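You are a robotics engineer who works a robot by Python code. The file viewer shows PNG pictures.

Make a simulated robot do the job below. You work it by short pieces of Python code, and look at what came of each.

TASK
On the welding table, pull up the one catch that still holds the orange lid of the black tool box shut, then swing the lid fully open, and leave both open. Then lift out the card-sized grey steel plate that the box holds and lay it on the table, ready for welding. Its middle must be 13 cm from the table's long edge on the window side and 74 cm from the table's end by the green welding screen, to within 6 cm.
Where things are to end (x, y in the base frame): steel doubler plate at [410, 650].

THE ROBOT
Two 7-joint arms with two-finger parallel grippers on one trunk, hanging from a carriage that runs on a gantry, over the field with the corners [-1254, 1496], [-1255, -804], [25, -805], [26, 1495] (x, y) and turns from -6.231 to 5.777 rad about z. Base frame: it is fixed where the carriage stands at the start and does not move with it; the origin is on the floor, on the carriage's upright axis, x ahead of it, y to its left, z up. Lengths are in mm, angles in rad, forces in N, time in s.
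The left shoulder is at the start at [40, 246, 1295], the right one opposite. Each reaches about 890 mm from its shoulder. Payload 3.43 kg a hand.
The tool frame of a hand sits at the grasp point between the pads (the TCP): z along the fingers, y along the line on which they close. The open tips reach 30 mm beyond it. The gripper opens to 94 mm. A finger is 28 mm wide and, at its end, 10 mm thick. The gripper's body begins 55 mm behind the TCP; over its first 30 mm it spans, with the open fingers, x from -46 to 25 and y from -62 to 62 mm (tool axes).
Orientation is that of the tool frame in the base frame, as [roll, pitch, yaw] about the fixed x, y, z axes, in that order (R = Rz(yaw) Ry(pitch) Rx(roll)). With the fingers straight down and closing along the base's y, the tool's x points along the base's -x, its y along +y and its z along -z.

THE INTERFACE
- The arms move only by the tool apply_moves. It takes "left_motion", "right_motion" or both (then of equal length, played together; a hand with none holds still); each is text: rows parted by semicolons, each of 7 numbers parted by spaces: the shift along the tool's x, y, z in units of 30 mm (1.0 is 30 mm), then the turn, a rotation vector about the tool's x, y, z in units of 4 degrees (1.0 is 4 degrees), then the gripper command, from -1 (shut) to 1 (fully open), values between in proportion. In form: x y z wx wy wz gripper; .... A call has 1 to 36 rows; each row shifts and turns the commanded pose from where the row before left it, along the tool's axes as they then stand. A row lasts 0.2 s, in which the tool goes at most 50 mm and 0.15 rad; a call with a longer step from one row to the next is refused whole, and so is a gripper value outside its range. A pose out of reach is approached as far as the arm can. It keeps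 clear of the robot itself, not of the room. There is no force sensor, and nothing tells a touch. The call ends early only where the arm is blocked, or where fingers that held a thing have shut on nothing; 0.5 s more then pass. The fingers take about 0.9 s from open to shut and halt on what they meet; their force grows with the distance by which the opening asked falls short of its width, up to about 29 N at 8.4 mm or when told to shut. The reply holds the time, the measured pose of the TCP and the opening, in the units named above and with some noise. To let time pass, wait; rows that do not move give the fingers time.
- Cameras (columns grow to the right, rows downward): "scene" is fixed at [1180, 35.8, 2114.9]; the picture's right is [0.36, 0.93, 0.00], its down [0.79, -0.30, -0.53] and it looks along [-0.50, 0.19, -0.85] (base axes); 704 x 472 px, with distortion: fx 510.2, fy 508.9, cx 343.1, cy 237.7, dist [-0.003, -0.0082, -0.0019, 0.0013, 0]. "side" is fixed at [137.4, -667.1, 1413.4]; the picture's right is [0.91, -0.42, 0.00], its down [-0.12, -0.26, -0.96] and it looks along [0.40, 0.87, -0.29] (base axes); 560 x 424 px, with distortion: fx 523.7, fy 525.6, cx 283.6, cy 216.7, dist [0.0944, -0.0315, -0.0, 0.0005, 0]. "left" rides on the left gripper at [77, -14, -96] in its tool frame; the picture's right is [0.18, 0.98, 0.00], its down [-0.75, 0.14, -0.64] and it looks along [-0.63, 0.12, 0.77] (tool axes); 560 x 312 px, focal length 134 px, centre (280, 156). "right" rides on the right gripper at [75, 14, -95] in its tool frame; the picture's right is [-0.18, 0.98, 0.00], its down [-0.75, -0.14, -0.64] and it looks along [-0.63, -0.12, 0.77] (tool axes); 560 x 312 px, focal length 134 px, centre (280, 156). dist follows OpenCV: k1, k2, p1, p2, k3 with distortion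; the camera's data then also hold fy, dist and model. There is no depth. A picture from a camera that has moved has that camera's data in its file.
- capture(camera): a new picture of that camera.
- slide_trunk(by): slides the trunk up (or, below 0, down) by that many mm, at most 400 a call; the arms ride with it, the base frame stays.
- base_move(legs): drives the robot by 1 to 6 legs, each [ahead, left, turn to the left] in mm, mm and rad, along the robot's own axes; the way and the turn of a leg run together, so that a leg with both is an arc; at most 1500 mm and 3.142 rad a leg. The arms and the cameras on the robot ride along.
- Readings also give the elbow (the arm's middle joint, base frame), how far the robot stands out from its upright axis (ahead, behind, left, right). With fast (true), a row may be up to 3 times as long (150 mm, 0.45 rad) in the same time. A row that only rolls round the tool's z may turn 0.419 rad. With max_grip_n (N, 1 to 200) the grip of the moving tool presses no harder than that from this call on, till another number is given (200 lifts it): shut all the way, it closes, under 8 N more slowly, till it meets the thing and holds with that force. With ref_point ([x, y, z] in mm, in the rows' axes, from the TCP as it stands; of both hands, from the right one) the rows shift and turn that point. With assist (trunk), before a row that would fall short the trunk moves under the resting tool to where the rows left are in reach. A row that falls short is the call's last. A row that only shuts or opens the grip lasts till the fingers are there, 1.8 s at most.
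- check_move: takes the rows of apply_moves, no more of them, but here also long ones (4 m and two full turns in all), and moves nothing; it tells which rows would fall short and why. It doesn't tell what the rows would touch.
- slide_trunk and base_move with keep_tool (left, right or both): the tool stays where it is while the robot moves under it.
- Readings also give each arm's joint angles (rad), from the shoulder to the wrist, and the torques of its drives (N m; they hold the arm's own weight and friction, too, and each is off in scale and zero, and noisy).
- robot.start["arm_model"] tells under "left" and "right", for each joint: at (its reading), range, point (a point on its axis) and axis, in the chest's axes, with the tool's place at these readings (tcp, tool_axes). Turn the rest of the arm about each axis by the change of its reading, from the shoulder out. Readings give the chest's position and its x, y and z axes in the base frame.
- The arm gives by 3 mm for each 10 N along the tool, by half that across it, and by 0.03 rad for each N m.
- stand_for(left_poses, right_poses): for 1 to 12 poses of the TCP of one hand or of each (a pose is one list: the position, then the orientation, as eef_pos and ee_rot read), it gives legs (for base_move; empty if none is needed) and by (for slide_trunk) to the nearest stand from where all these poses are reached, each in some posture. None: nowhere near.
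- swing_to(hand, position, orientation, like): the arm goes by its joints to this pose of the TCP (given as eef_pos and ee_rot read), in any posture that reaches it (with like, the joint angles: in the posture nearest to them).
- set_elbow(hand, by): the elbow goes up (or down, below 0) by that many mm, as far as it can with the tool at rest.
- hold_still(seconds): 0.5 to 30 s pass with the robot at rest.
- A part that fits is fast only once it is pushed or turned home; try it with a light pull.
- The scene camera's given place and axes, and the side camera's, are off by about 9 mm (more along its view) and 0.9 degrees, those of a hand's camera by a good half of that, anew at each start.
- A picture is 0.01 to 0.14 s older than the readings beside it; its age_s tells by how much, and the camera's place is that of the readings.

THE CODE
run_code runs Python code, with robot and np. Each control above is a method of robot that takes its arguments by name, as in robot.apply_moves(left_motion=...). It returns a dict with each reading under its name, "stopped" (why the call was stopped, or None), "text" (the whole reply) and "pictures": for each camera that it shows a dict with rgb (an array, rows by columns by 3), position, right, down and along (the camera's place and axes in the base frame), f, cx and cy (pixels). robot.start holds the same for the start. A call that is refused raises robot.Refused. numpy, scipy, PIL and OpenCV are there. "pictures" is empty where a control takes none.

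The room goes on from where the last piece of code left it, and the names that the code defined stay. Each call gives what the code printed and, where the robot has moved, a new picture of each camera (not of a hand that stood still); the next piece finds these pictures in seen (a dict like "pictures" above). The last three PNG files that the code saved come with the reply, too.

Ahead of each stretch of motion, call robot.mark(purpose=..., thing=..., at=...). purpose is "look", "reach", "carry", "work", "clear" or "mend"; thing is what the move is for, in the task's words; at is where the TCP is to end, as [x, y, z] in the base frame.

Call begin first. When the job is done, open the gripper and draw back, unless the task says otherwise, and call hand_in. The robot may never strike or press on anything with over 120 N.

Request:
begin()

```text
The code runs in /workdir/runs/start0.
time: 0.0
left_eef_pos: [590.9, 250.0, 1309.5]
left_ee_rot: [-3.141, 0.002, 3.141]
left_opening: 94.1
left_joint angles: [2.391, 0.161, -2.56, 1.016, -1.459, 1.075, 2.056]
left_joint torques: [20.78, 0.13, 3.82, -8.25, 0.04, -0.15, -0.1]
left_elbow: [291.3, 282.1, 1525.9]
right_eef_pos: [594.2, -256.5, 1297.6]
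right_ee_rot: [-3.141, -0.001, -3.141]
right_opening: 94.1
right_joint angles: [2.361, -0.161, 2.506, 1.018, 1.461, 1.033, -2.094]
right_joint torques: [20.63, 1.15, -3.74, -5.67, -0.11, -0.18, -0.29]
right_elbow: [293.3, -210.9, 1515.3]
trunk travel left (down, up): [-448.0, 333.0]
robot x, y, heading: [1.3, 1.3, 0.007]
stands out: [647.0, 94.0, 362.0, 379.0]
chest position: [0.5, 0.7, 1295.5]
chest axes: [[1.0, 0.0, 0.0], [0.0, 1.0, 0.0], [0.0, 0.0, 1.0]]
at 0 s; pictures: scene, right, left, side
```

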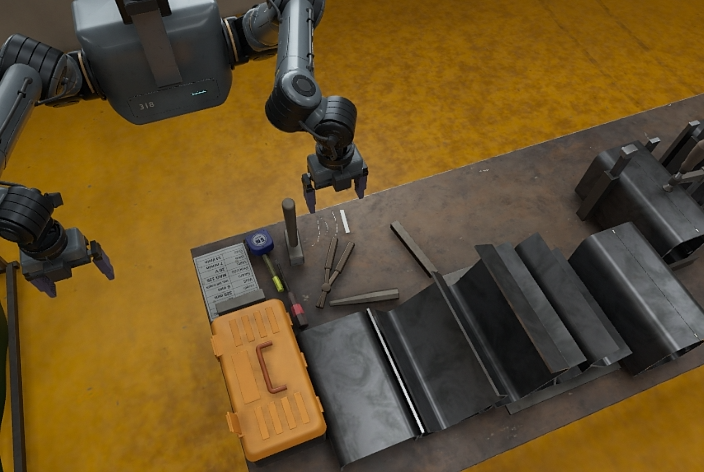

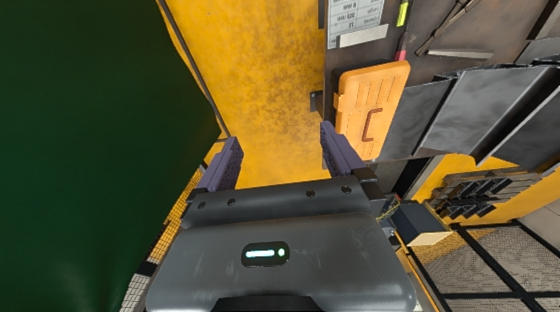

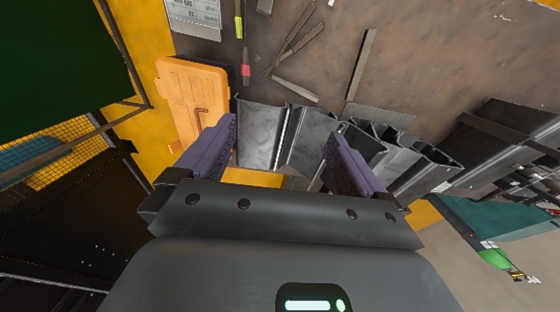

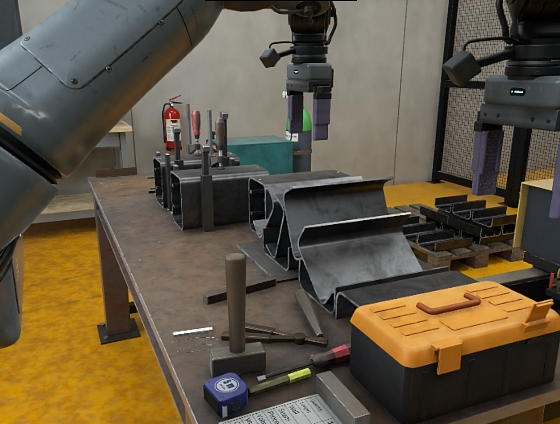

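```python
import numpy as np, cv2, json
from PIL import Image
S=robot.start
print({k:(v if k not in('pictures',) else list(v)) for k,v in S.items() if k!='text'})
for n,p in S['pictures'].items():
    print(n,{k:v for k,v in p.items() if k!='rgb'})
def crop(p,box,s,name):
    im=Image.fromarray(np.asarray(p['rgb']).astype(np.uint8)).crop(box)
    im=im.resize((int(im.width*s),int(im.height*s)),Image.BICUBIC); im.save(name)
P=S['pictures']
crop(P['scene'],(170,270,370,472),5,'a.png')
crop(P['side'],(330,250,560,424),5,'b.png')
crop(P['right'],(290,40,440,180),7,'c.png')
```

```text
{'stopped': None, 'time': 0.0, 'left_eef_pos': [590.9, 250.0, 1309.5], 'left_ee_rot': [-3.141, 0.002, 3.141], 'left_opening': 94.1, 'left_joint angles': [2.391, 0.161, -2.56, 1.016, -1.459, 1.075, 2.056], 'left_joint torques': [20.78, 0.13, 3.82, -8.25, 0.04, -0.15, -0.1], 'left_elbow': [291.3, 282.1, 1525.9], 'right_eef_pos': [594.2, -256.5, 1297.6], 'right_ee_rot': [-3.141, -0.001, -3.141], 'right_opening': 94.1, 'right_joint angles': [2.361, -0.161, 2.506, 1.018, 1.461, 1.033, -2.094], 'right_joint torques': [20.63, 1.15, -3.74, -5.67, -0.11, -0.18, -0.29], 'right_elbow': [293.3, -210.9, 1515.3], 'trunk travel left (down, up)': [-448.0, 333.0], 'robot x, y, heading': [1.3, 1.3, 0.007], 'stands out': [647.0, 94.0, 362.0, 379.0], 'chest position': [0.5, 0.7, 1295.5], 'chest axes': [[1.0, 0.0, 0.0], [0.0, 1.0, 0.0], [0.0, 0.0, 1.0]], 'pictures': ['scene', 'right', 'left', 'side'], 'arm_model': {'left': {'at': [2.3911, 0.1597, -2.56005, 1.01648, -1.45997, 1.07582, 2.056], 'range': [[-1.15192, 2.96706], [-0.40143, 2.56563], [-2.56563, 2.56563], [0.03491, 2.51327], [-1.46608, 1.46608], [-2.00713, 2.00713], [-3.00197, 3.00197]], 'point': [[40.0, 173.2, 0.0], [40.0, 246.2, 0.0], [108.4, 262.4, 73.4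], [289.1, 283.1, 228.8], [557.7, 189.5, 242.1], [589.9, 250.3, 205.1], [590.0, 250.3, 150.1]], 'axis': [[0.0, -1.0, 0.0], [-0.7313, 0.0, 0.682], [-0.6733, -0.1591, -0.722], [0.3111, 0.8249, -0.4719], [-0.2195, -0.4208, -0.8802], [-0.8846, 0.4663, -0.0024], [-0.0024, 0.0006, 1.0]], 'slides': [False, False, False, False, False, False, False], 'tcp': [590.3, 250.2, 15.1], 'tool_axes': [[-1.0, 0.0, -0.0024], [0.0, 1.0, -0.0006], [0.0024, -0.0006, -1.0]]}, 'right': {'at': [2.36108, -0.16022, 2.50682, 1.01805, 1.45997, 1.03358, -2.09422], 'range': [[-1.15192, 2.96706], [-0.40143, 2.56563], [-2.56563, 2.56563], [0.03491, 2.51327], [-1.46608, 1.46608], [-2.00713, 2.00713], [-3.00197, 3.00197]], 'point': [[40.0, -173.2, 0.0], [40.0, -246.2, 0.0], [110.6, -230.0, 71.3], [295.3, -210.5, 222.1], [560.4, -313.9, 232.9], [593.9, -255.8, 192.9], [593.9, -255.8, 137.9]], 'axis': [[0.0, -1.0, 0.0], [0.7106, 0.0, -0.7036], [0.6946, 0.1595, 0.7015], [0.3311, 0.7949, -0.5085], [0.2558, 0.4431, 0.8592], [-0.8661, 0.4998, 0.0], [0.0, 0.0001, -1.0]], 'slides': [False, False, False, False, False, False, False], 'tcp': [593.9, -255.7, 2.9], 'tool_axes': [[-1.0, 0.0, 0.0], [0.0, 1.0, 0.0001], [0.0, 0.0001, -1.0]]}}}
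scene {'position': array([1180. ,   35.8, 2114.9]), 'right': array([0.3552, 0.9348, 0.    ]), 'down': array([ 0.7905, -0.3004, -0.5338]), 'along': array([-0.499 ,  0.1896, -0.8456]), 'f': 510.2, 'cx': 343.1, 'cy': 237.7, 'fy': 508.9, 'dist': array([-0.003 , -0.0082, -0.0019,  0.0013,  0.    ]), 'model': 'radial', 'age_s': 0.095}
right {'position': array([ 519.5, -240.7, 1392.9]), 'right': array([1.851e-01, 9.827e-01, 9.000e-04]), 'down': array([ 0.7532, -0.1424,  0.6422]), 'along': array([ 0.6312, -0.1182, -0.7665]), 'f': 134.4, 'cx': 280.0, 'cy': 156.0, 'age_s': 0.039}
left {'position': array([ 514.7,  237.7, 1406.4]), 'right': array([-1.849e-01,  9.828e-01, -5.000e-04]), 'down': array([0.7523, 0.1419, 0.6433]), 'along': array([ 0.6323,  0.1186, -0.7656]), 'f': 134.4, 'cx': 280.0, 'cy': 156.0, 'age_s': 0.051}
side {'position': array([ 137.4, -667.1, 1413.4]), 'right': array([ 0.9085, -0.4178,  0.    ]), 'down': array([-0.1192, -0.2591, -0.9585]), 'along': array([ 0.4004,  0.8708, -0.2852]), 'f': 523.7, 'cx': 283.6, 'cy': 216.7, 'fy': 525.6, 'dist': array([ 0.0944, -0.0315, -0.    ,  0.0005,  0.    ]), 'model': 'radial', 'age_s': 0.08}
at 0 s; pictures: a.png, b.png, c.png
```

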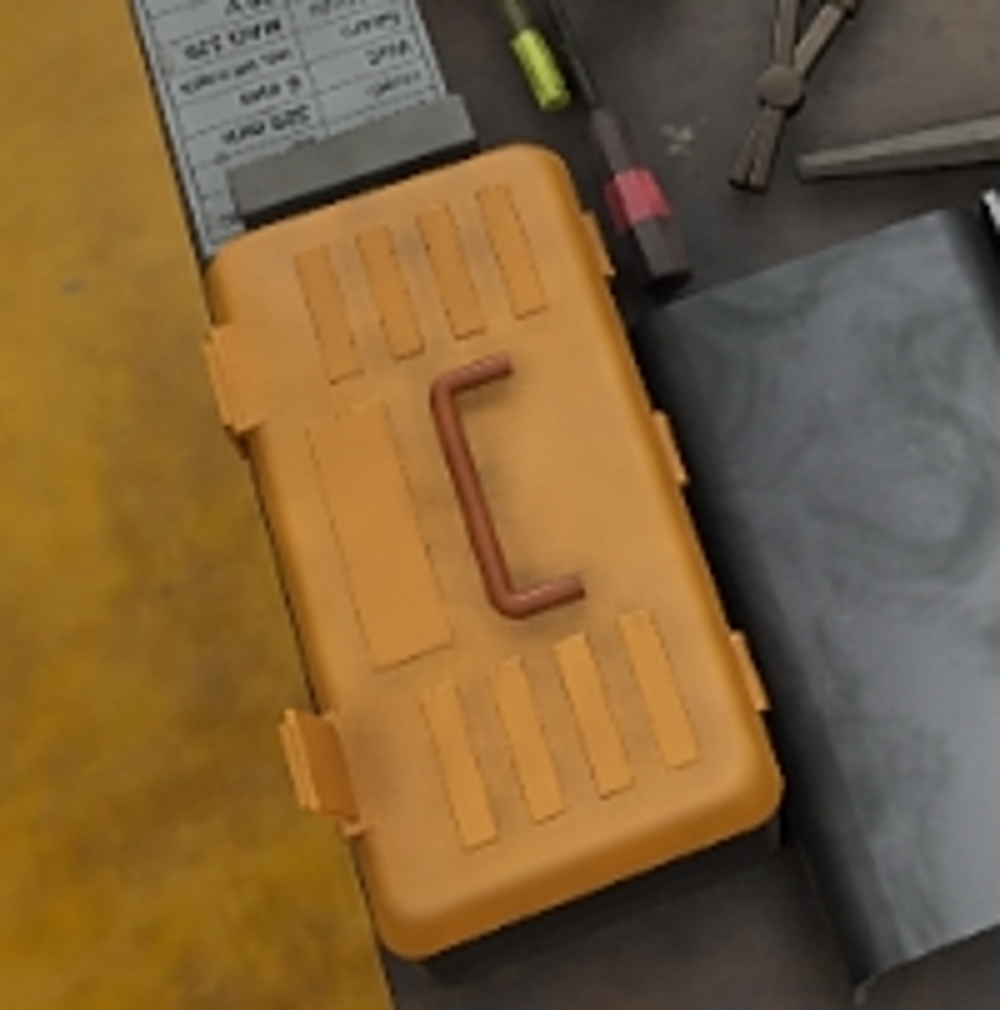

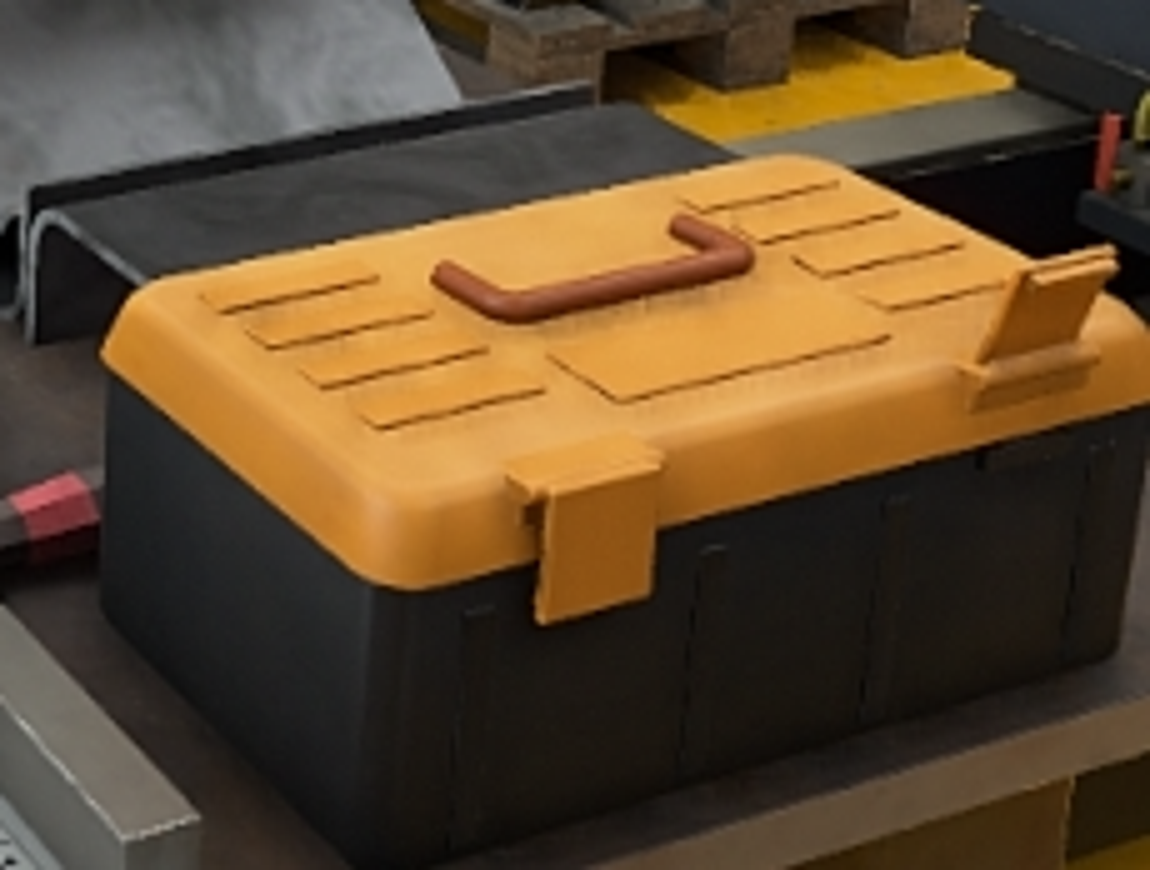

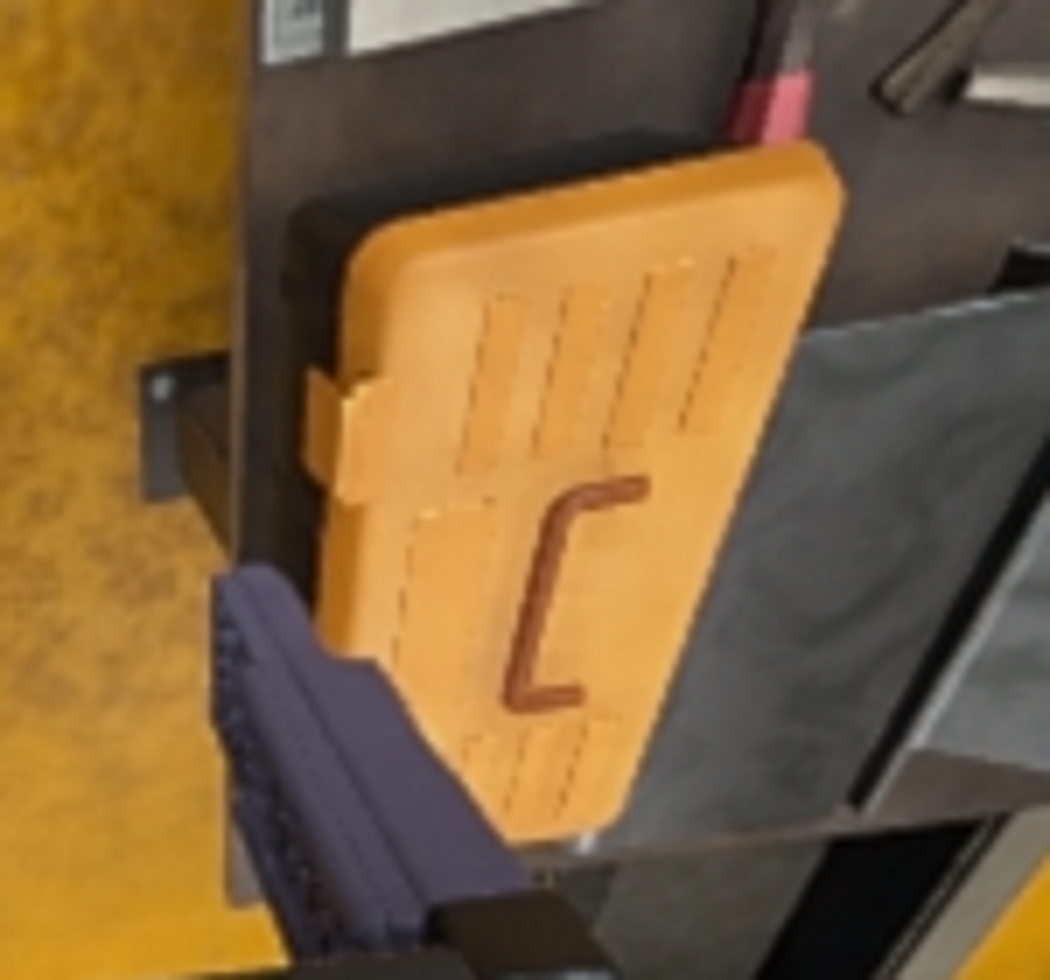

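```python
def avgcap(cam,n=6):
    ps=[robot.capture(camera=cam)['pictures'][cam] for i in range(n)]
    p=dict(ps[-1]); p['rgb']=np.mean([np.asarray(q['rgb'],float) for q in ps],0)
    for k in ('position','right','down','along'): p[k]=np.mean([q[k] for q in ps],0)
    return p
A0={c:avgcap(c) for c in ('scene','side','left','right')}
def Kd(p):
    K=np.array([[p['f'],0,p['cx']],[0,p.get('fy',p['f']),p['cy']],[0,0,1.]])
    return K,np.array(p.get('dist',np.zeros(5)),float)
def Rc(p): return np.array([p['right'],p['down'],p['along']],float).T
def ray(p,uv):
    K,d=Kd(p); x=cv2.undistortPoints(np.array([[uv]],float),K,d)[0,0]
    v=Rc(p)@np.array([x[0],x[1],1]); return np.array(p['position'],float),v/np.linalg.norm(v)
def proj(p,X):
    X=np.atleast_2d(np.array(X,float)); K,d=Kd(p)
    Y=(X-p['position'])@Rc(p)
    return cv2.projectPoints(Y,np.zeros(3),np.zeros(3),K,d)[0][:,0]
def onz(p,uv,z):
    o,v=ray(p,uv); return o+v*(z-o[2])/v[2]
def tri(obs):
    A=np.zeros((3,3));b=np.zeros(3)
    for p,uv in obs:
        o,v=ray(p,uv);M=np.eye(3)-np.outer(v,v);A+=M;b+=M@o
    X=np.linalg.solve(A,b)
    return X,[np.round(proj(p,X)[0]-uv,1) for p,uv in obs]
from PIL import ImageDraw
def gcrop(p,box,s,name,step=10,pts=None,gam=1.0):
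    a=np.clip(np.asarray(p['rgb'],float),0,255); a=255*(a/255)**gam
    im=Image.fromarray(a.astype(np.uint8)).crop(box)
    im=im.resize((int(im.width*s),int(im.height*s)),Image.BICUBIC); d=ImageDraw.Draw(im)
    if step:
        for x in range((box[0]//step+1)*step,box[2],step):
            X=(x-box[0]+.5)*s; d.line([X,0,X,8],fill=(0,255,255)); d.text((X-8,9),str(x),fill=(0,255,255))
            for y in range((box[1]//step+1)*step,box[3],step):
                Y=(y-box[1]+.5)*s; d.ellipse([X-1,Y-1,X+1,Y+1],fill=(0,255,255))
        for y in range((box[1]//step+1)*step,box[3],step):
            Y=(y-box[1]+.5)*s; d.line([0,Y,8,Y],fill=(0,255,255)); d.text((9,Y-5),str(y),fill=(0,255,255))
    if pts is not None:
        for u,v in pts:
            X=(u-box[0]+.5)*s;Y=(v-box[1]+.5)*s; d.ellipse([X-3,Y-3,X+3,Y+3],outline=(255,0,0))
    im.save(name)
np.set_printoptions(precision=1,suppress=True)
gcrop(A0['scene'],(180,180,430,472),4,'a.png',gam=.8)
gcrop(A0['side'],(160,230,560,424),3.5,'b.png',gam=.7)
gcrop(A0['right'],(290,0,560,180),5,'c.png',gam=.8)
print(robot.capture(camera='side')['time'])
```

```text
Traceback (most recent call last):
  File "code2", line 47, in <module>
    print(robot.capture(camera='side')['time'])
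          ~~~~~~~~~~~~~~~~~~~~~~~~~~~~^^^^^^^^
KeyError: 'time'
at 0 s; pictures: a.png, b.png, c.png
```

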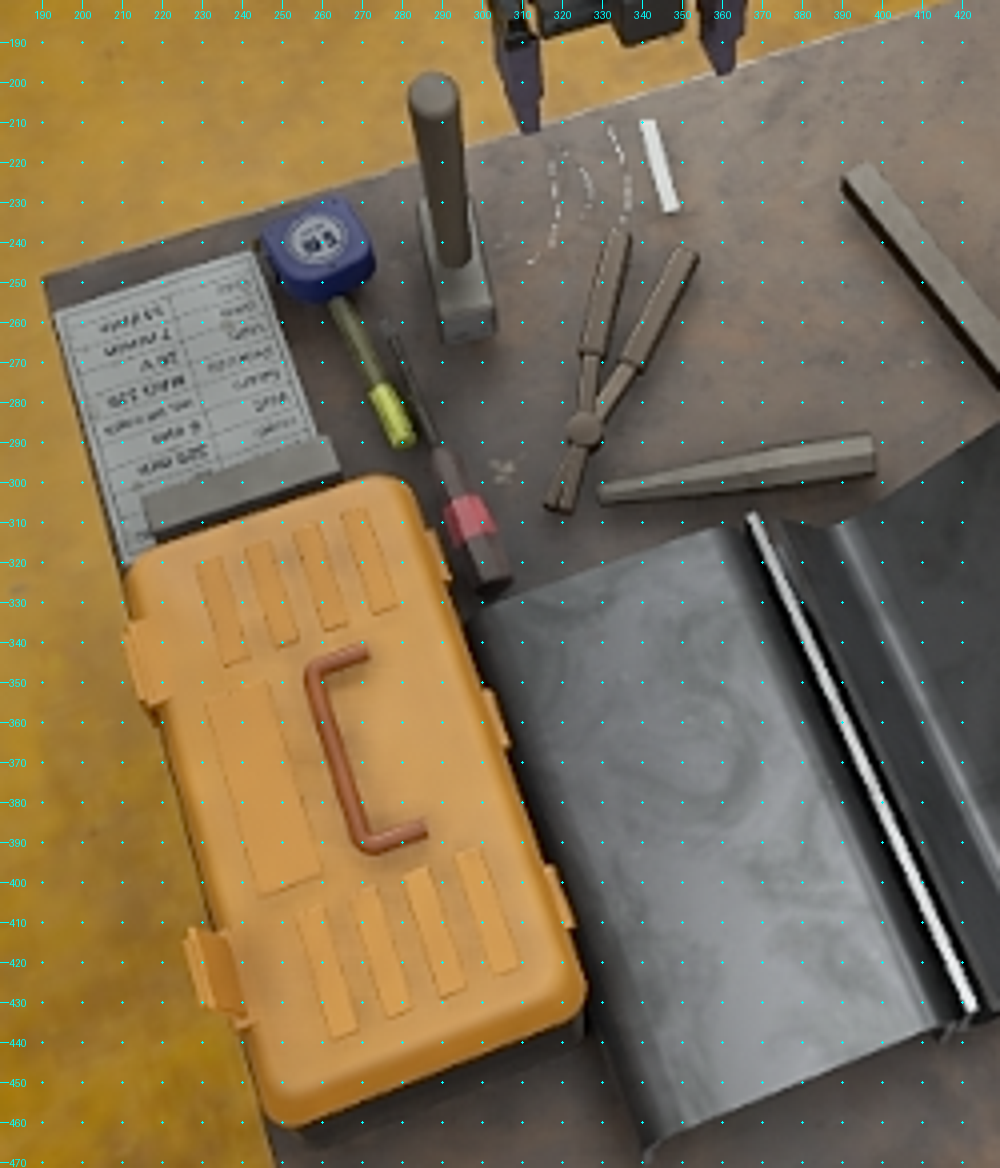

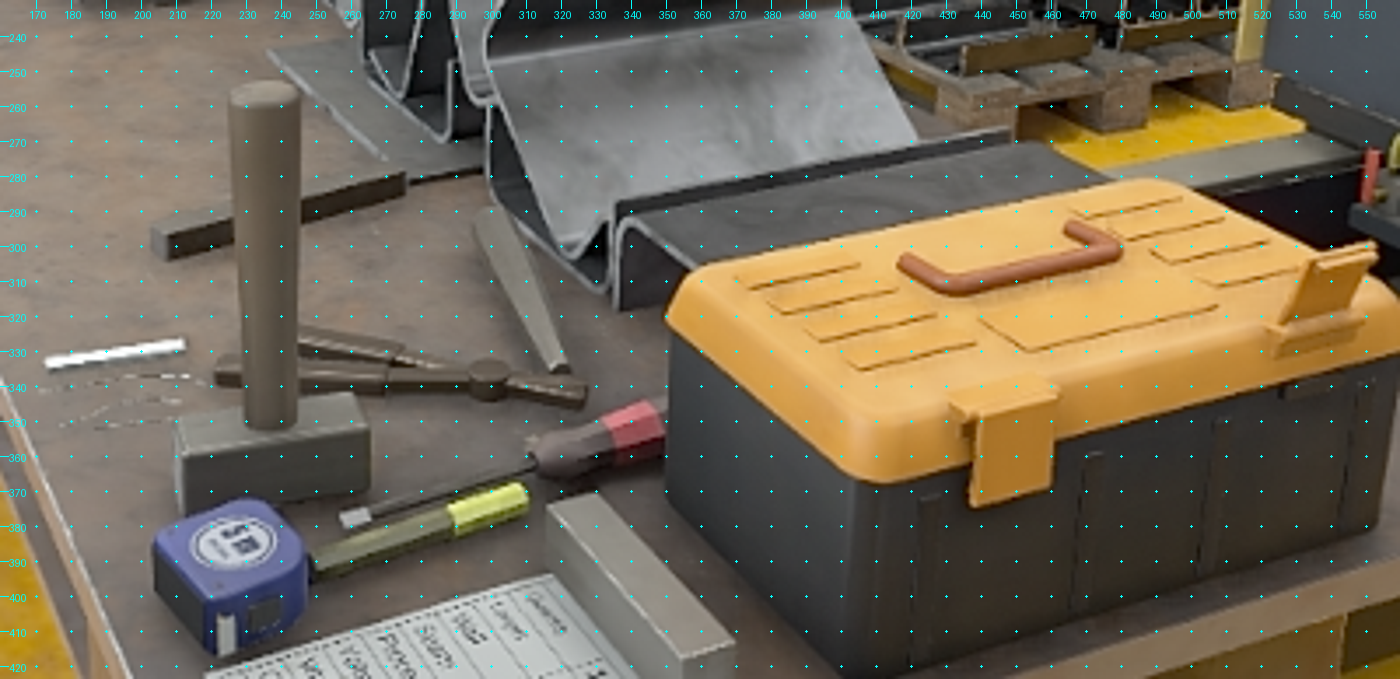

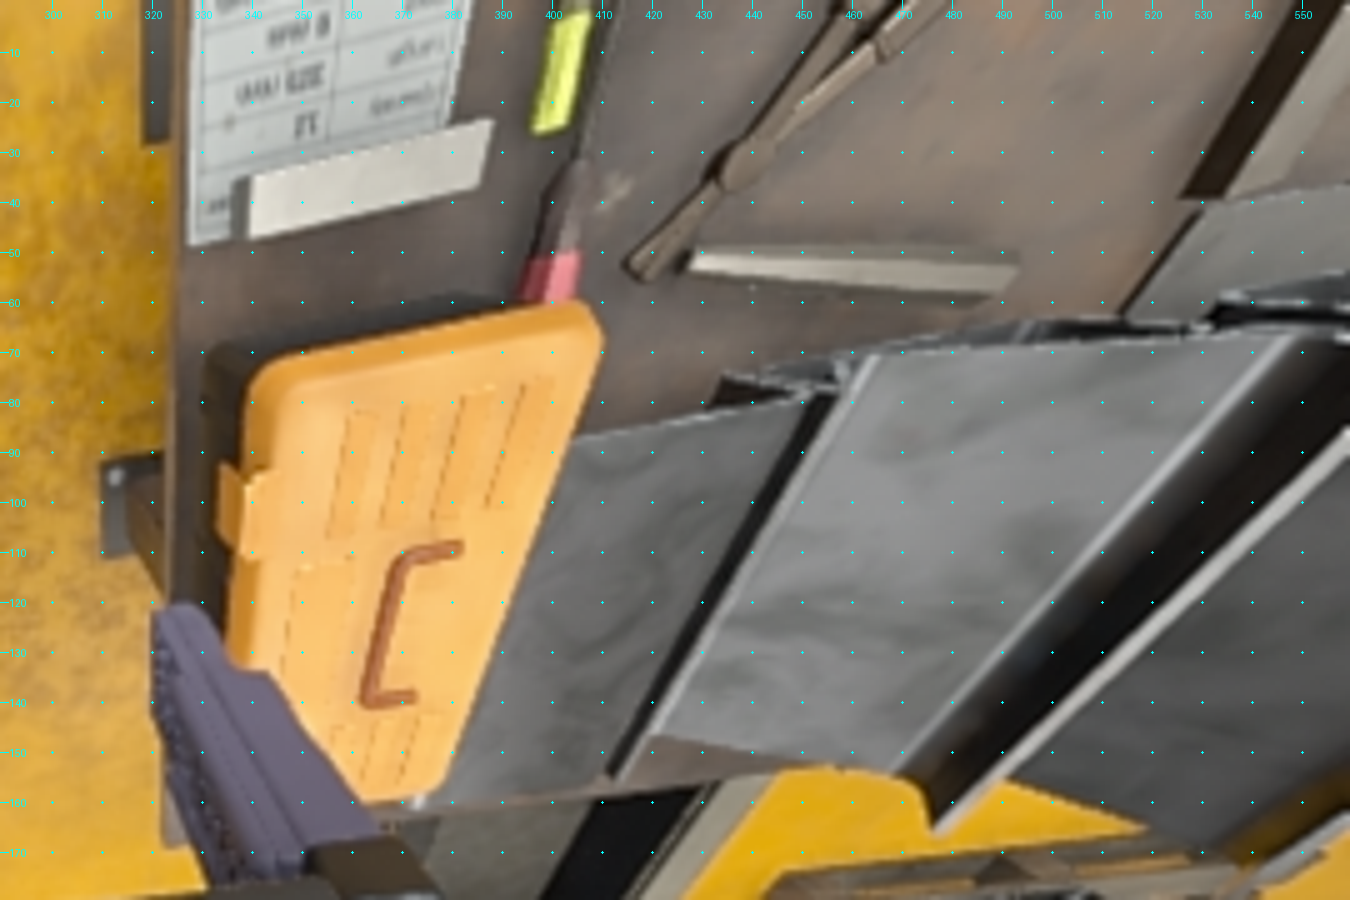

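```python
gcrop(A0['left'],(140,0,420,180),5,'a.png',gam=.8)
gcrop(A0['side'],(260,50,560,220),4.5,'b.png',gam=.6)
gcrop(A0['scene'],(0,130,400,320),3.5,'c.png',gam=.6)
```

```text
at 0 s; pictures: a.png, b.png, c.png
```

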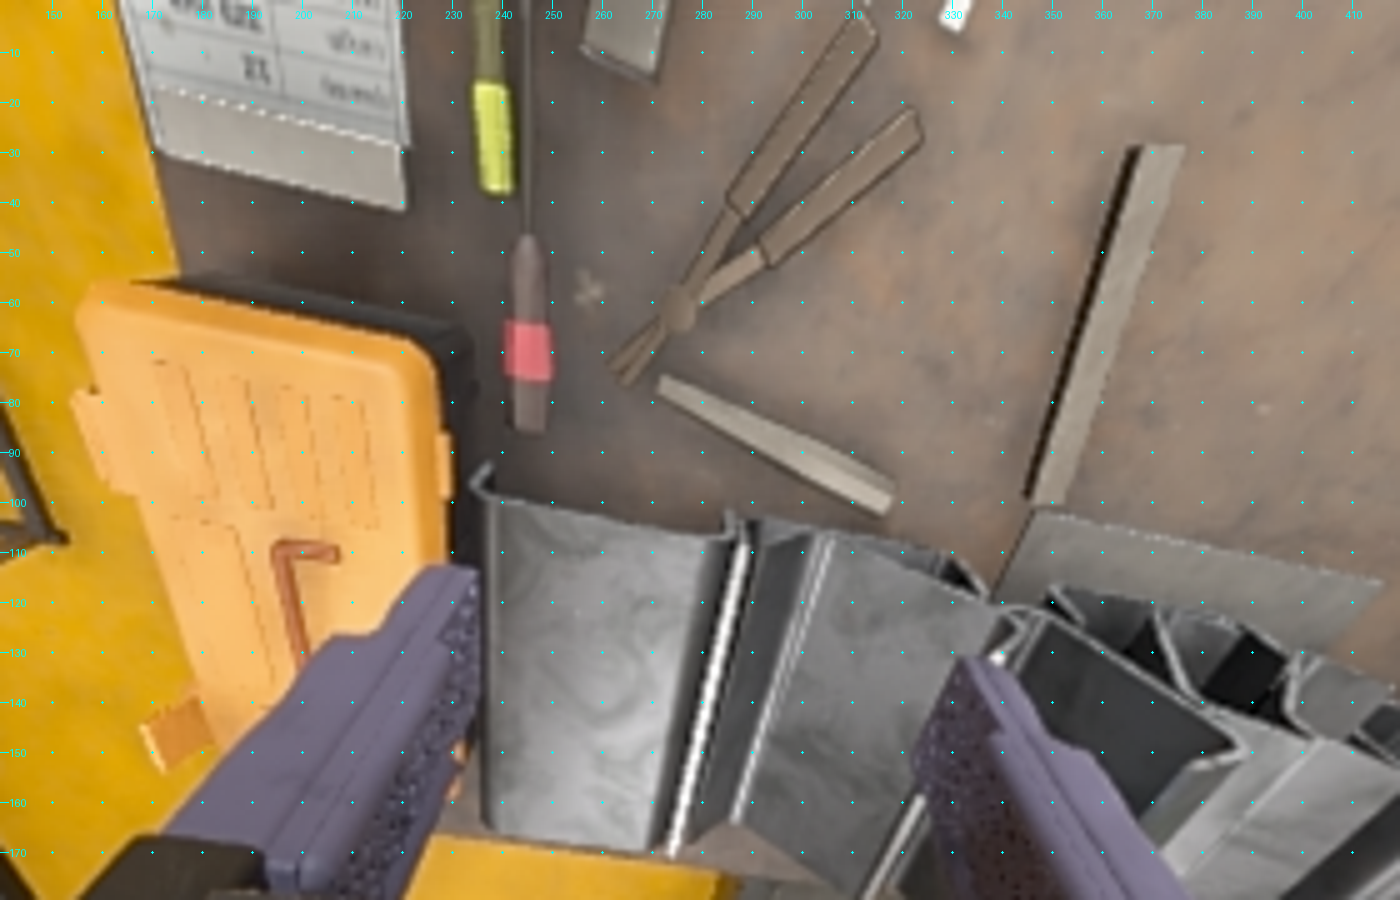

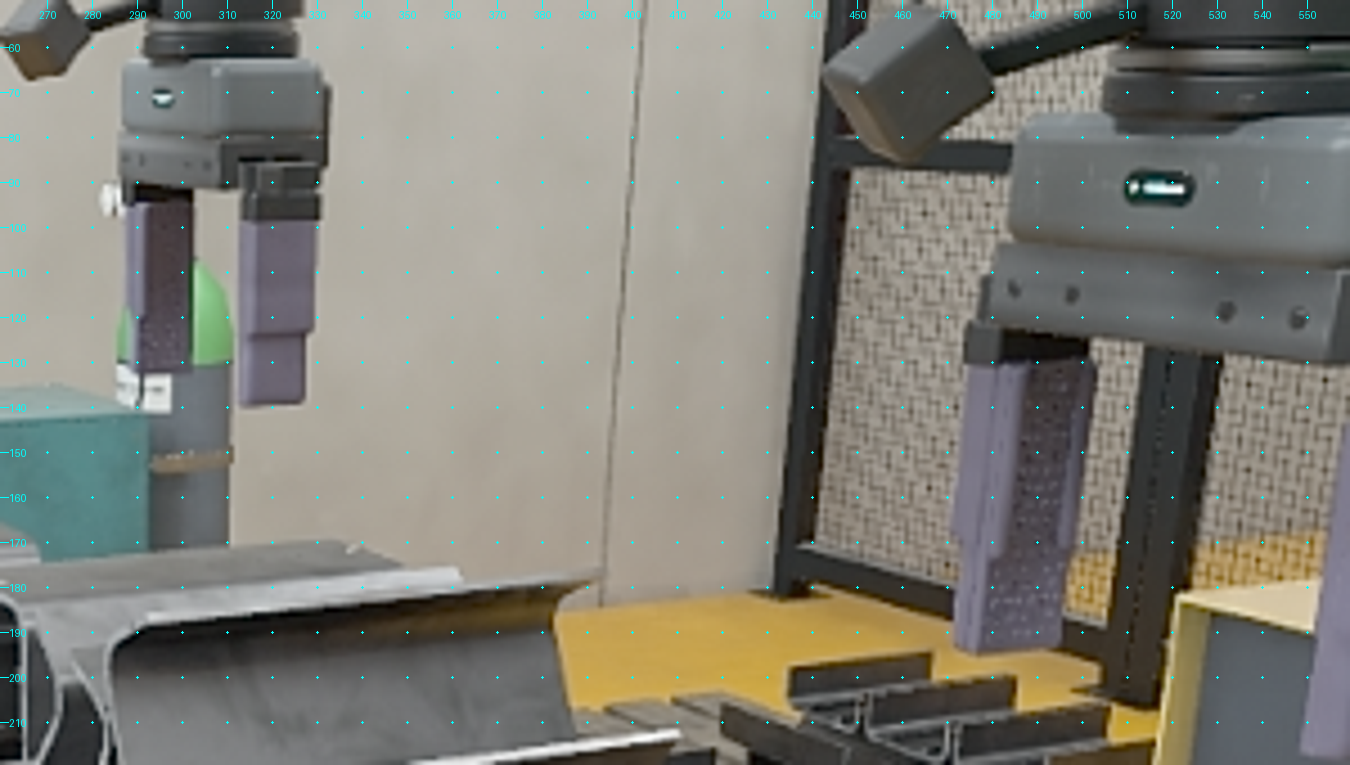

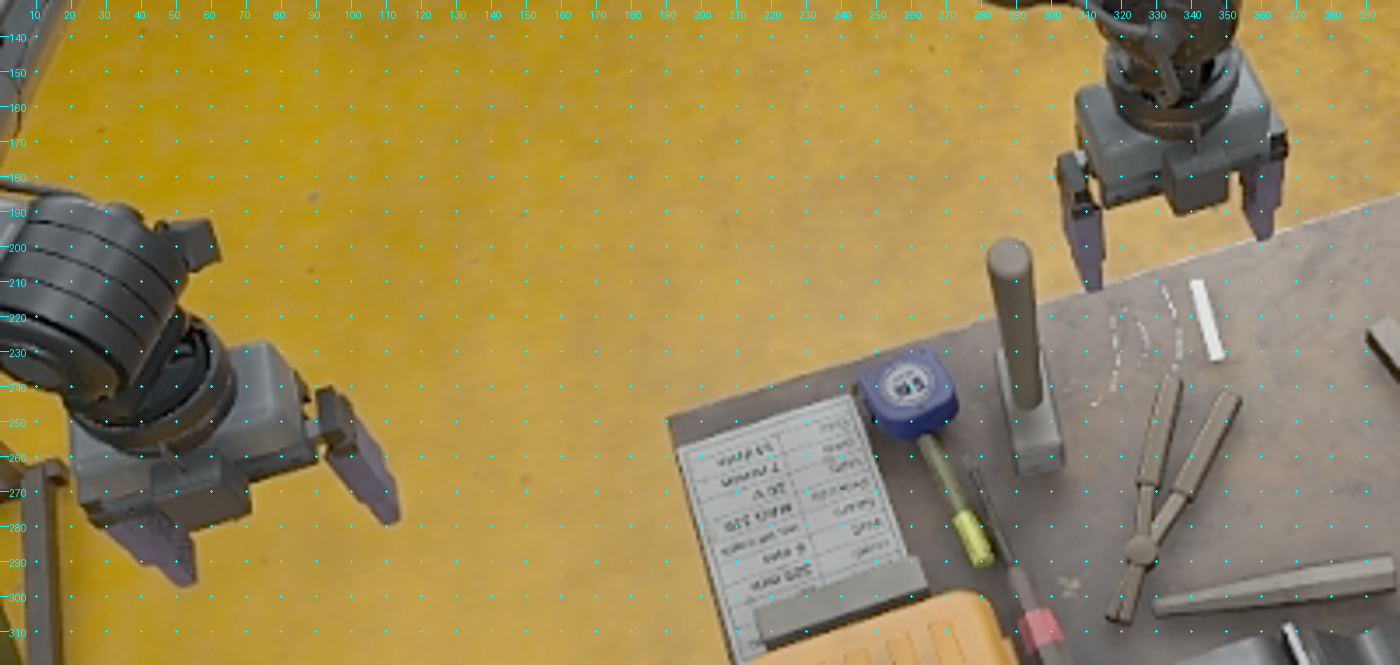

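```python
from scipy.spatial.transform import Rotation as Rot, Slerp
from scipy.optimize import least_squares
def Rof(r): return Rot.from_euler('xyz',r).as_matrix()
def fingerpts(pos,rot,op):
    R=Rof(rot); out=[]
    for s in(-1,1):
        for x in(-14,14):
            for t in (0,10):
                out.append(np.array(pos)+R@np.array([x,s*(op/2+t),30]))
    return np.array(out)
FL=fingerpts(S['left_eef_pos'],S['left_ee_rot'],94);FR=fingerpts(S['right_eef_pos'],S['right_ee_rot'],94)
F=np.vstack([FL,FR])
gcrop(A0['side'],(260,100,560,230),4.8,'a.png',gam=.6,pts=proj(A0['side'],F))
gcrop(A0['scene'],(20,160,380,320),4,'b.png',gam=.6,pts=proj(A0['scene'],F))
gcrop(A0['right'],(180,100,400,220),6,'c.png',gam=.6,pts=proj(A0['right'],FR))
print(proj(A0['side'],F),proj(A0['scene'],F),proj(A0['right'],FR),proj(A0['left'],FL))
```

```text
[[316.3 134.7]
 [318.9 135.4]
 [302.9 135.7]
 [305.4 136.3]
 [294.5 129. ]
 [292.3 128.5]
 [281.9 129.8]
 [279.8 129.2]
 [553.8 206.3]
 [562.7 208.7]
 [533.3 209.4]
 [542.  211.9]
 [483.3 187.1]
 [477.  185.4]
 [464.7 189.5]
 [458.5 187.7]] [[319.2 208.4]
 [314.5 209.9]
 [314.7 198. ]
 [310.  199.4]
 [362.6 195.2]
 [367.2 193.8]
 [357.6 185.1]
 [362.1 183.7]
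 [ 61.2 292.7]
 [ 55.6 294.4]
 [ 60.  280.1]
 [ 54.4 281.7]
 [112.9 276.8]
 [118.3 275.1]
 [110.9 264.6]
 [116.3 263. ]] [[241.7 152. ]
 [233.8 153.3]
 [232.  131.6]
 [223.2 133.1]
 [322.5 139.5]
 [331.8 138.1]
 [322.9 115.6]
 [333.5 113.8]] [[234.5 139.3]
 [225.3 137.9]
 [233.8 115.7]
 [223.3 113.8]
 [314.7 151.6]
 [322.6 152.8]
 [323.8 131.3]
 [332.6 132.8]]
at 0 s; pictures: a.png, b.png, c.png
```

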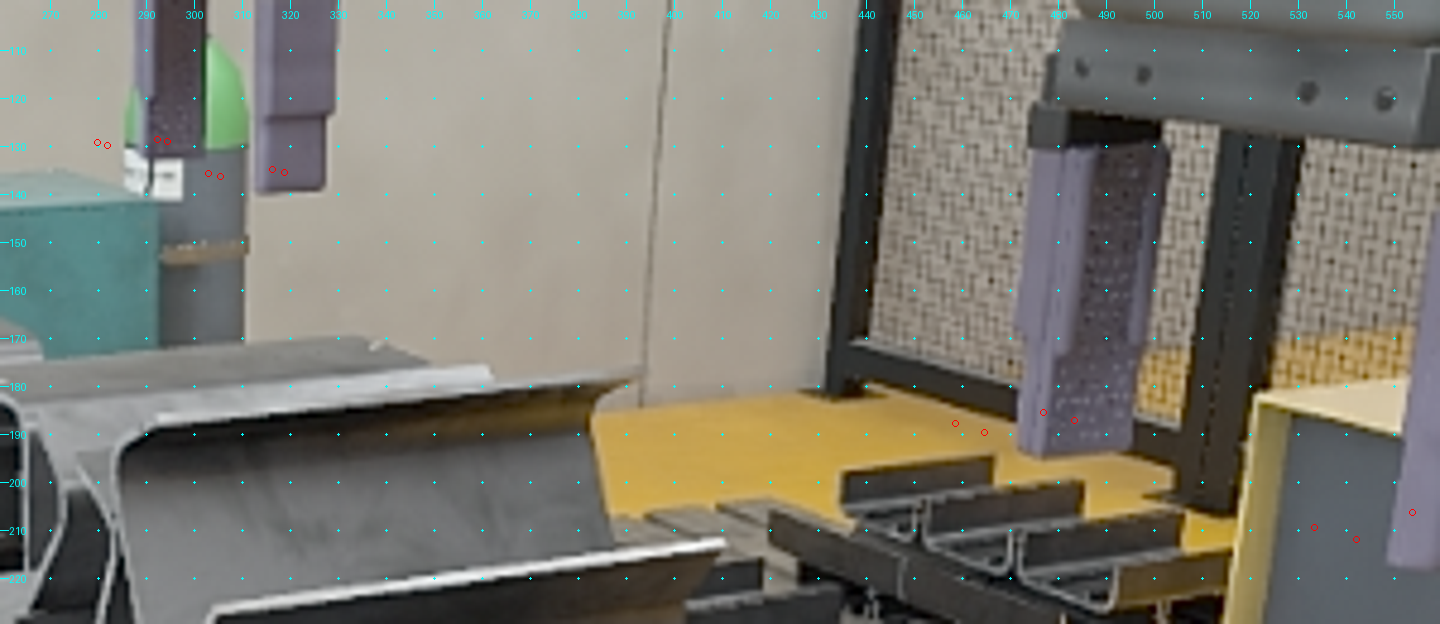

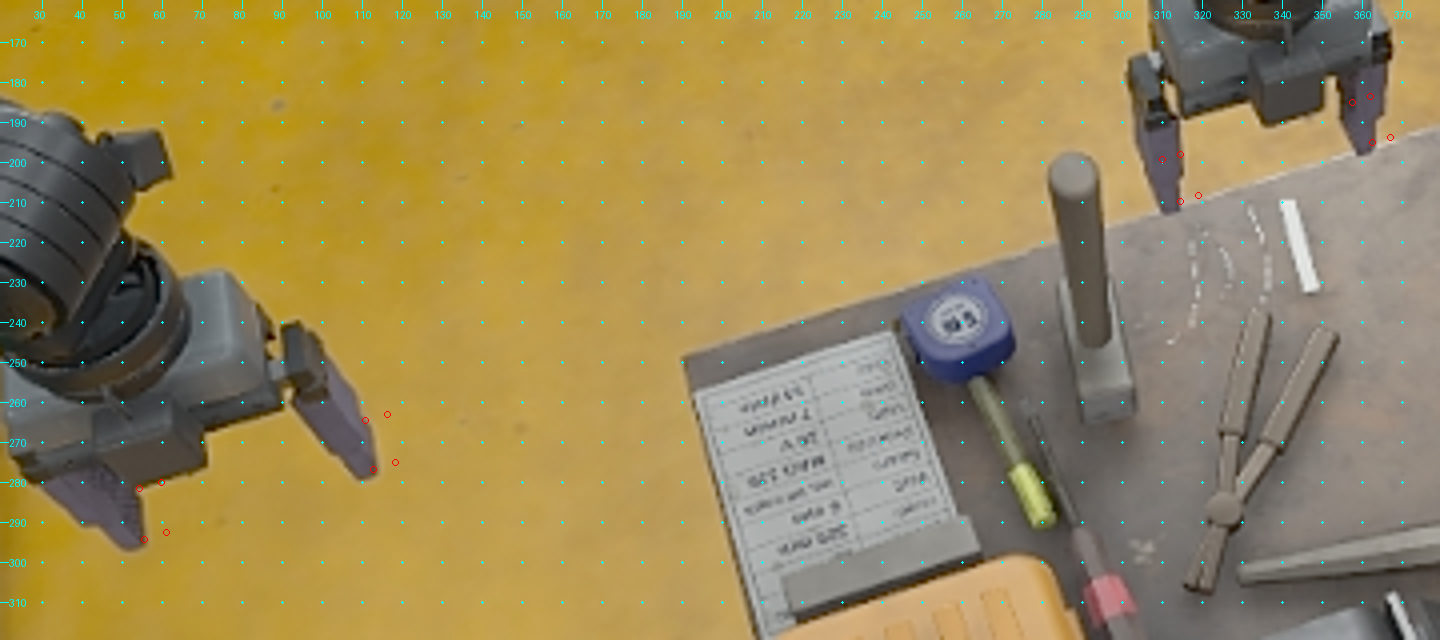

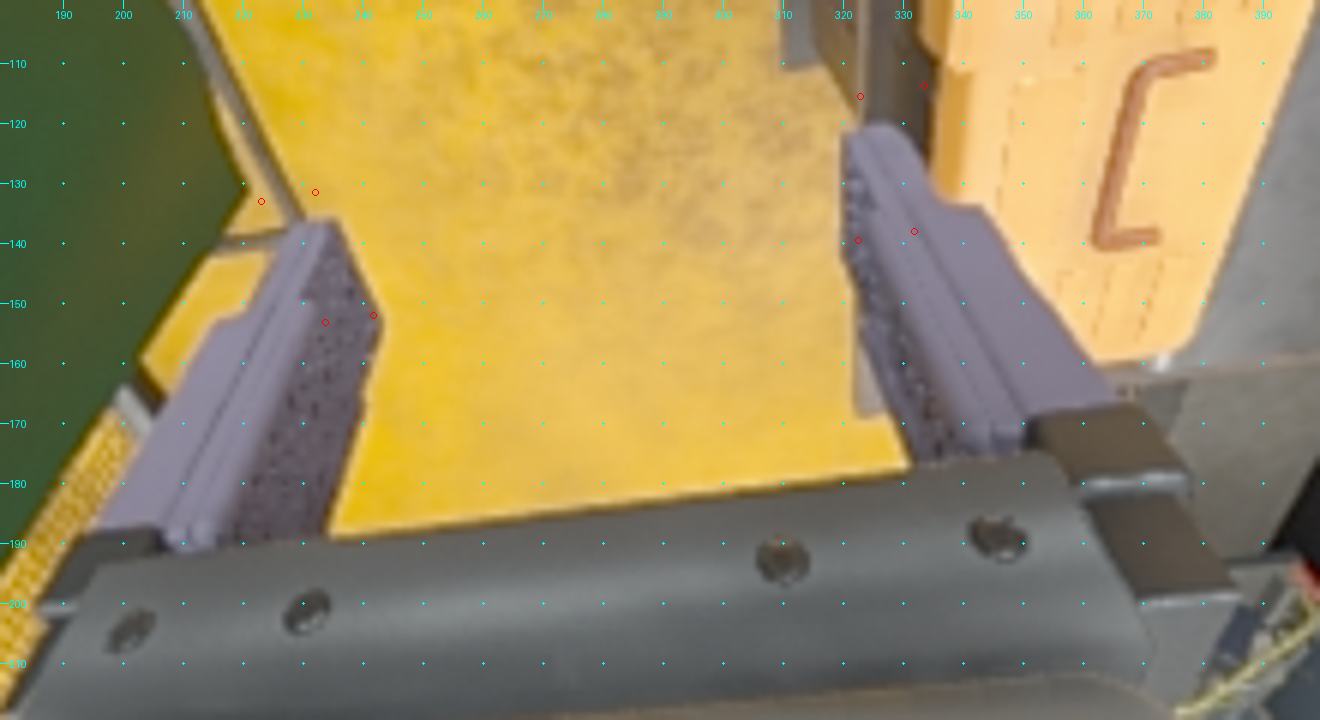

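```python
pts={
'h1':dict(scene=(270,342),side=(417.5,304),right=(381,109),left=(206.5,110)),
'h2':dict(scene=(285,387),side=(465,294.5),right=(371.5,139)),
'hc1':dict(scene=(258.3,347.7),side=(431,311),right=(369.8,111.5),left=(195.7,109.3)),
'hc2':dict(scene=(271,390.3),side=(477.5,300.3),right=(363,139.3)),
'pl':dict(scene=(325.3,286.5),side=(299,335),right=(437,33),left=(275.5,61.3)),
'ch2':dict(scene=(347.5,232),side=(212,327.5),left=(330,5)),
'ch1':dict(scene=(341,209.5),side=(172.5,332.5)),
'mk2':dict(scene=(280.5,289.5),side=(309,371),right=(399,26),left=(238.7,37.5)),
'mk1':dict(scene=(274.7,277),side=(289,377.5),right=(404,2),left=(238,16.5)),
'b1':dict(scene=(261,288),side=(316,374),right=(388,23.5),left=(220,28.5)),
'b2':dict(scene=(264.3,297.5),side=(329,370.7),right=(385,36.5),left=(220.5,41.3)),
'b3':dict(scene=(214.5,303.5),side=(354.5,417),right=(339.5,35),left=(167.5,17)),
'b4':dict(scene=(217.5,313),side=(369,413),right=(339.3,46.5),left=(171.5,30)),
'ham':dict(scene=(288,202.5),side=(235,256)),
'tape':dict(scene=(258.5,239),side=(226,384.5)),
'x':dict(scene=(305,296.5),right=(411.5,37.5),left=(257,57.5)),
'sq':dict(scene=(390,223),side=(207,296),left=(367.5,29)),
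'chis':dict(scene=(329.5,302.5),side=(319,333.5),right=(427.5,52),left=(271.5,76)),
}
def tool(side,S_,v): return np.array(S_[side+'_eef_pos'])+Rof(S_[side+'_ee_rot'])@np.array(v,float)
known=[('side',tool('left',S,[0,-52,30]),(320,138.7)),('side',tool('left',S,[0,52,30]),(295.5,132)),
('side',tool('right',S,[0,52,30]),(483.5,193.3)),('side',tool('right',S,[13,-47,30]),(549,216.5)),
('scene',tool('left',S,[-13,-52,30]),(312,212)),('scene',tool('left',S,[-13,52,30]),(360.5,197.7)),
('scene',tool('right',S,[-13,-52,30]),(53,296.5)),('scene',tool('right',S,[-13,52,30]),(111,278.7)),
('right',tool('right',S,[13,-47,30]),(235,135.5)),('right',tool('right',S,[13,47,30]),(320,121)),
('right',tool('right',S,[-13,-47,30]),(243.5,153)),('right',tool('right',S,[-13,47,30]),(319.5,141.5)),
('left',tool('left',S,[13,-47,30]),(235,113.3)),('left',tool('left',S,[13,47,30]),(331.5,130.7)),
('left',tool('left',S,[-13,-47,30]),(235.5,138)),('left',tool('left',S,[-13,47,30]),(321.5,151))]
cams=['scene','side','left','right']
def corr(p,c):
    q=dict(p);R=Rc(p); U,_,V=np.linalg.svd(R);R=U@V
    q['position']=np.array(p['position'],float)+R@c[:3]
    R=R@Rot.from_rotvec(c[3:]).as_matrix(); q['right'],q['down'],q['along']=R.T; return q
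names=list(pts)
X0=np.array([tri([(A0[c],uv) for c,uv in pts[n].items()])[0] for n in names])
sig={'scene':[6,6,9,.011,.011,.011],'side':[6,6,9,.011,.011,.011],'left':[4,4,5,.007,.007,.007],'right':[4,4,5,.007,.007,.007]}
def res(x):
    C={c:corr(A0[c],x[6*i:6*i+6]) for i,c in enumerate(cams)};X=x[24:].reshape(-1,3);r=[]
    for i,c in enumerate(cams): r+=list(x[6*i:6*i+6]/sig[c])
    for n,Xi in zip(names,X):
        for c,uv in pts[n].items(): r+=list((proj(C[c],Xi)[0]-uv)/.6)
    for c,Xi,uv in known: r+=list((proj(C[c],Xi)[0]-uv)/.8)
    return np.array(r)
sol=least_squares(res,np.r_[np.zeros(24),X0.ravel()],x_scale='jac',loss='soft_l1')
CC={c:sol.x[6*i:6*i+6] for i,c in enumerate(cams)}
for c in cams: print(c,CC[c][:3],np.degrees(CC[c][3:]).round(2).tolist())
B0={c:corr(A0[c],CC[c]) for c in cams}
for n in names: print(n,*tri([(B0[c],uv) for c,uv in pts[n].items()]))
for c,Xi,uv in known: print(c,proj(B0[c],Xi)[0]-uv)
gcrop(A0['side'],(415,325,480,385),16,'a.png',step=5,gam=.8)
gcrop(A0['side'],(500,290,560,350),16,'b.png',step=5,gam=.7)
gcrop(A0['right'],(315,75,365,125),18,'c.png',step=5,gam=1.3)
```

```text
scene [-0.6 -3.5 -1.2] [0.18, 0.53, -0.03]
side [-12.2  -5.8  -0.2] [-0.04, -0.18, -0.38]
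left [-5.4 -0.3 10.3] [0.06, 0.29, 0.11]
right [-1.4 -1.2 -9.7] [0.21, 0.58, -0.14]
h1 [719.1  41.7 989.3] [array([ 0.5, -0.4]), array([0.3, 0.2]), array([-0.1, -0.1]), array([-0.2,  0.2])]
h2 [831.   41.8 988.1] [array([ 0.2, -0.4]), array([0.6, 0.2]), array([ 0.1, -0.1])]
hc1 [722.7  10.6 988.9] [array([-0.3, -0.1]), array([-0.3,  0.3]), array([0.1, 0.2]), array([0.2, 0.1])]
hc2 [827.7  10.2 990.1] [array([-0. , -0.2]), array([-0.7,  0.5]), array([-0.2,  0.5])]
pl [569.3 228.9 862.5] [array([0. , 0.4]), array([-0.2,  0.4]), array([ 1.1, -0.6]), array([-0.3,  0.2])]
ch2 [417.2 354.5 852.5] [array([0.2, 0. ]), array([-0.1, -0.1]), array([-0.2, -0.1])]
ch1 [333.4 365.4 853.6] [array([ 0. , -0.2]), array([0.2, 0.2])]
mk2 [532.5 111.3 858.4] [array([0. , 0.5]), array([-0.3, -0.5]), array([ 0. , -0.7]), array([-0. ,  0.4])]
mk1 [487.5 108.3 857. ] [array([0., 0.]), array([-1.3,  0.1]), array([-0.2,  0.9]), array([-0.4,  0.2])]
b1 [521.7  63.9 882.3] [array([0.7, 0.2]), array([-0.4, -0.1]), array([-0.1, -0.3]), array([-0.7, -0.2])]
b2 [549.7  64.  881.4] [array([ 0.4, -0.4]), array([ 0.3, -0. ]), array([-0.4,  0.1]), array([-0.1,  0. ])]
b3 [523.  -66.4 885.5] [array([-0.4,  0.2]), array([ 1. , -0.5]), array([ 0.1, -0. ]), array([ 0.5, -0.8])]
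b4 [549.8 -65.  883.5] [array([-0.3, -0.4]), array([ 0.6, -0.4]), array([-0.4,  0.3]), array([0.7, 0. ])]
ham [ 417.   188.9 1078.1] [array([-0. ,  0.2]), array([-0.3, -0.2])]
tape [366.2  99.6 881.7] [array([ 0., -0.]), array([0.1, 0. ])]
x [570.1 168.2 846.8] [array([-0.2,  0.2]), array([0.1, 0.3]), array([ 0.1, -0.4])]
sq [443.  477.6 870. ] [array([-0.2,  0.3]), array([ 0.1, -0.1]), array([ 0.5, -0.3])]
chis [614.8 223.8 859.1] [array([-0.2, -0.4]), array([-0. ,  0.2]), array([-0.2, -0.2]), array([0.1, 0.6])]
side [-0.3 -0.1]
side [-0.1 -0.3]
side [ 0. -0.]
side [-0.2  0. ]
scene [0.3 0.1]
scene [-0.2 -0.2]
scene [-0.2  0.1]
scene [-0.6  0.2]
right [ 0.3 -0.2]
right [-0.1  0.2]
right [-0.2 -0. ]
right [ 0.2 -0. ]
left [-0.   0.5]
left [-0.1 -0.1]
left [ 0.1 -0.3]
left [-0.1 -0.1]
at 0 s; pictures: a.png, b.png, c.png
```

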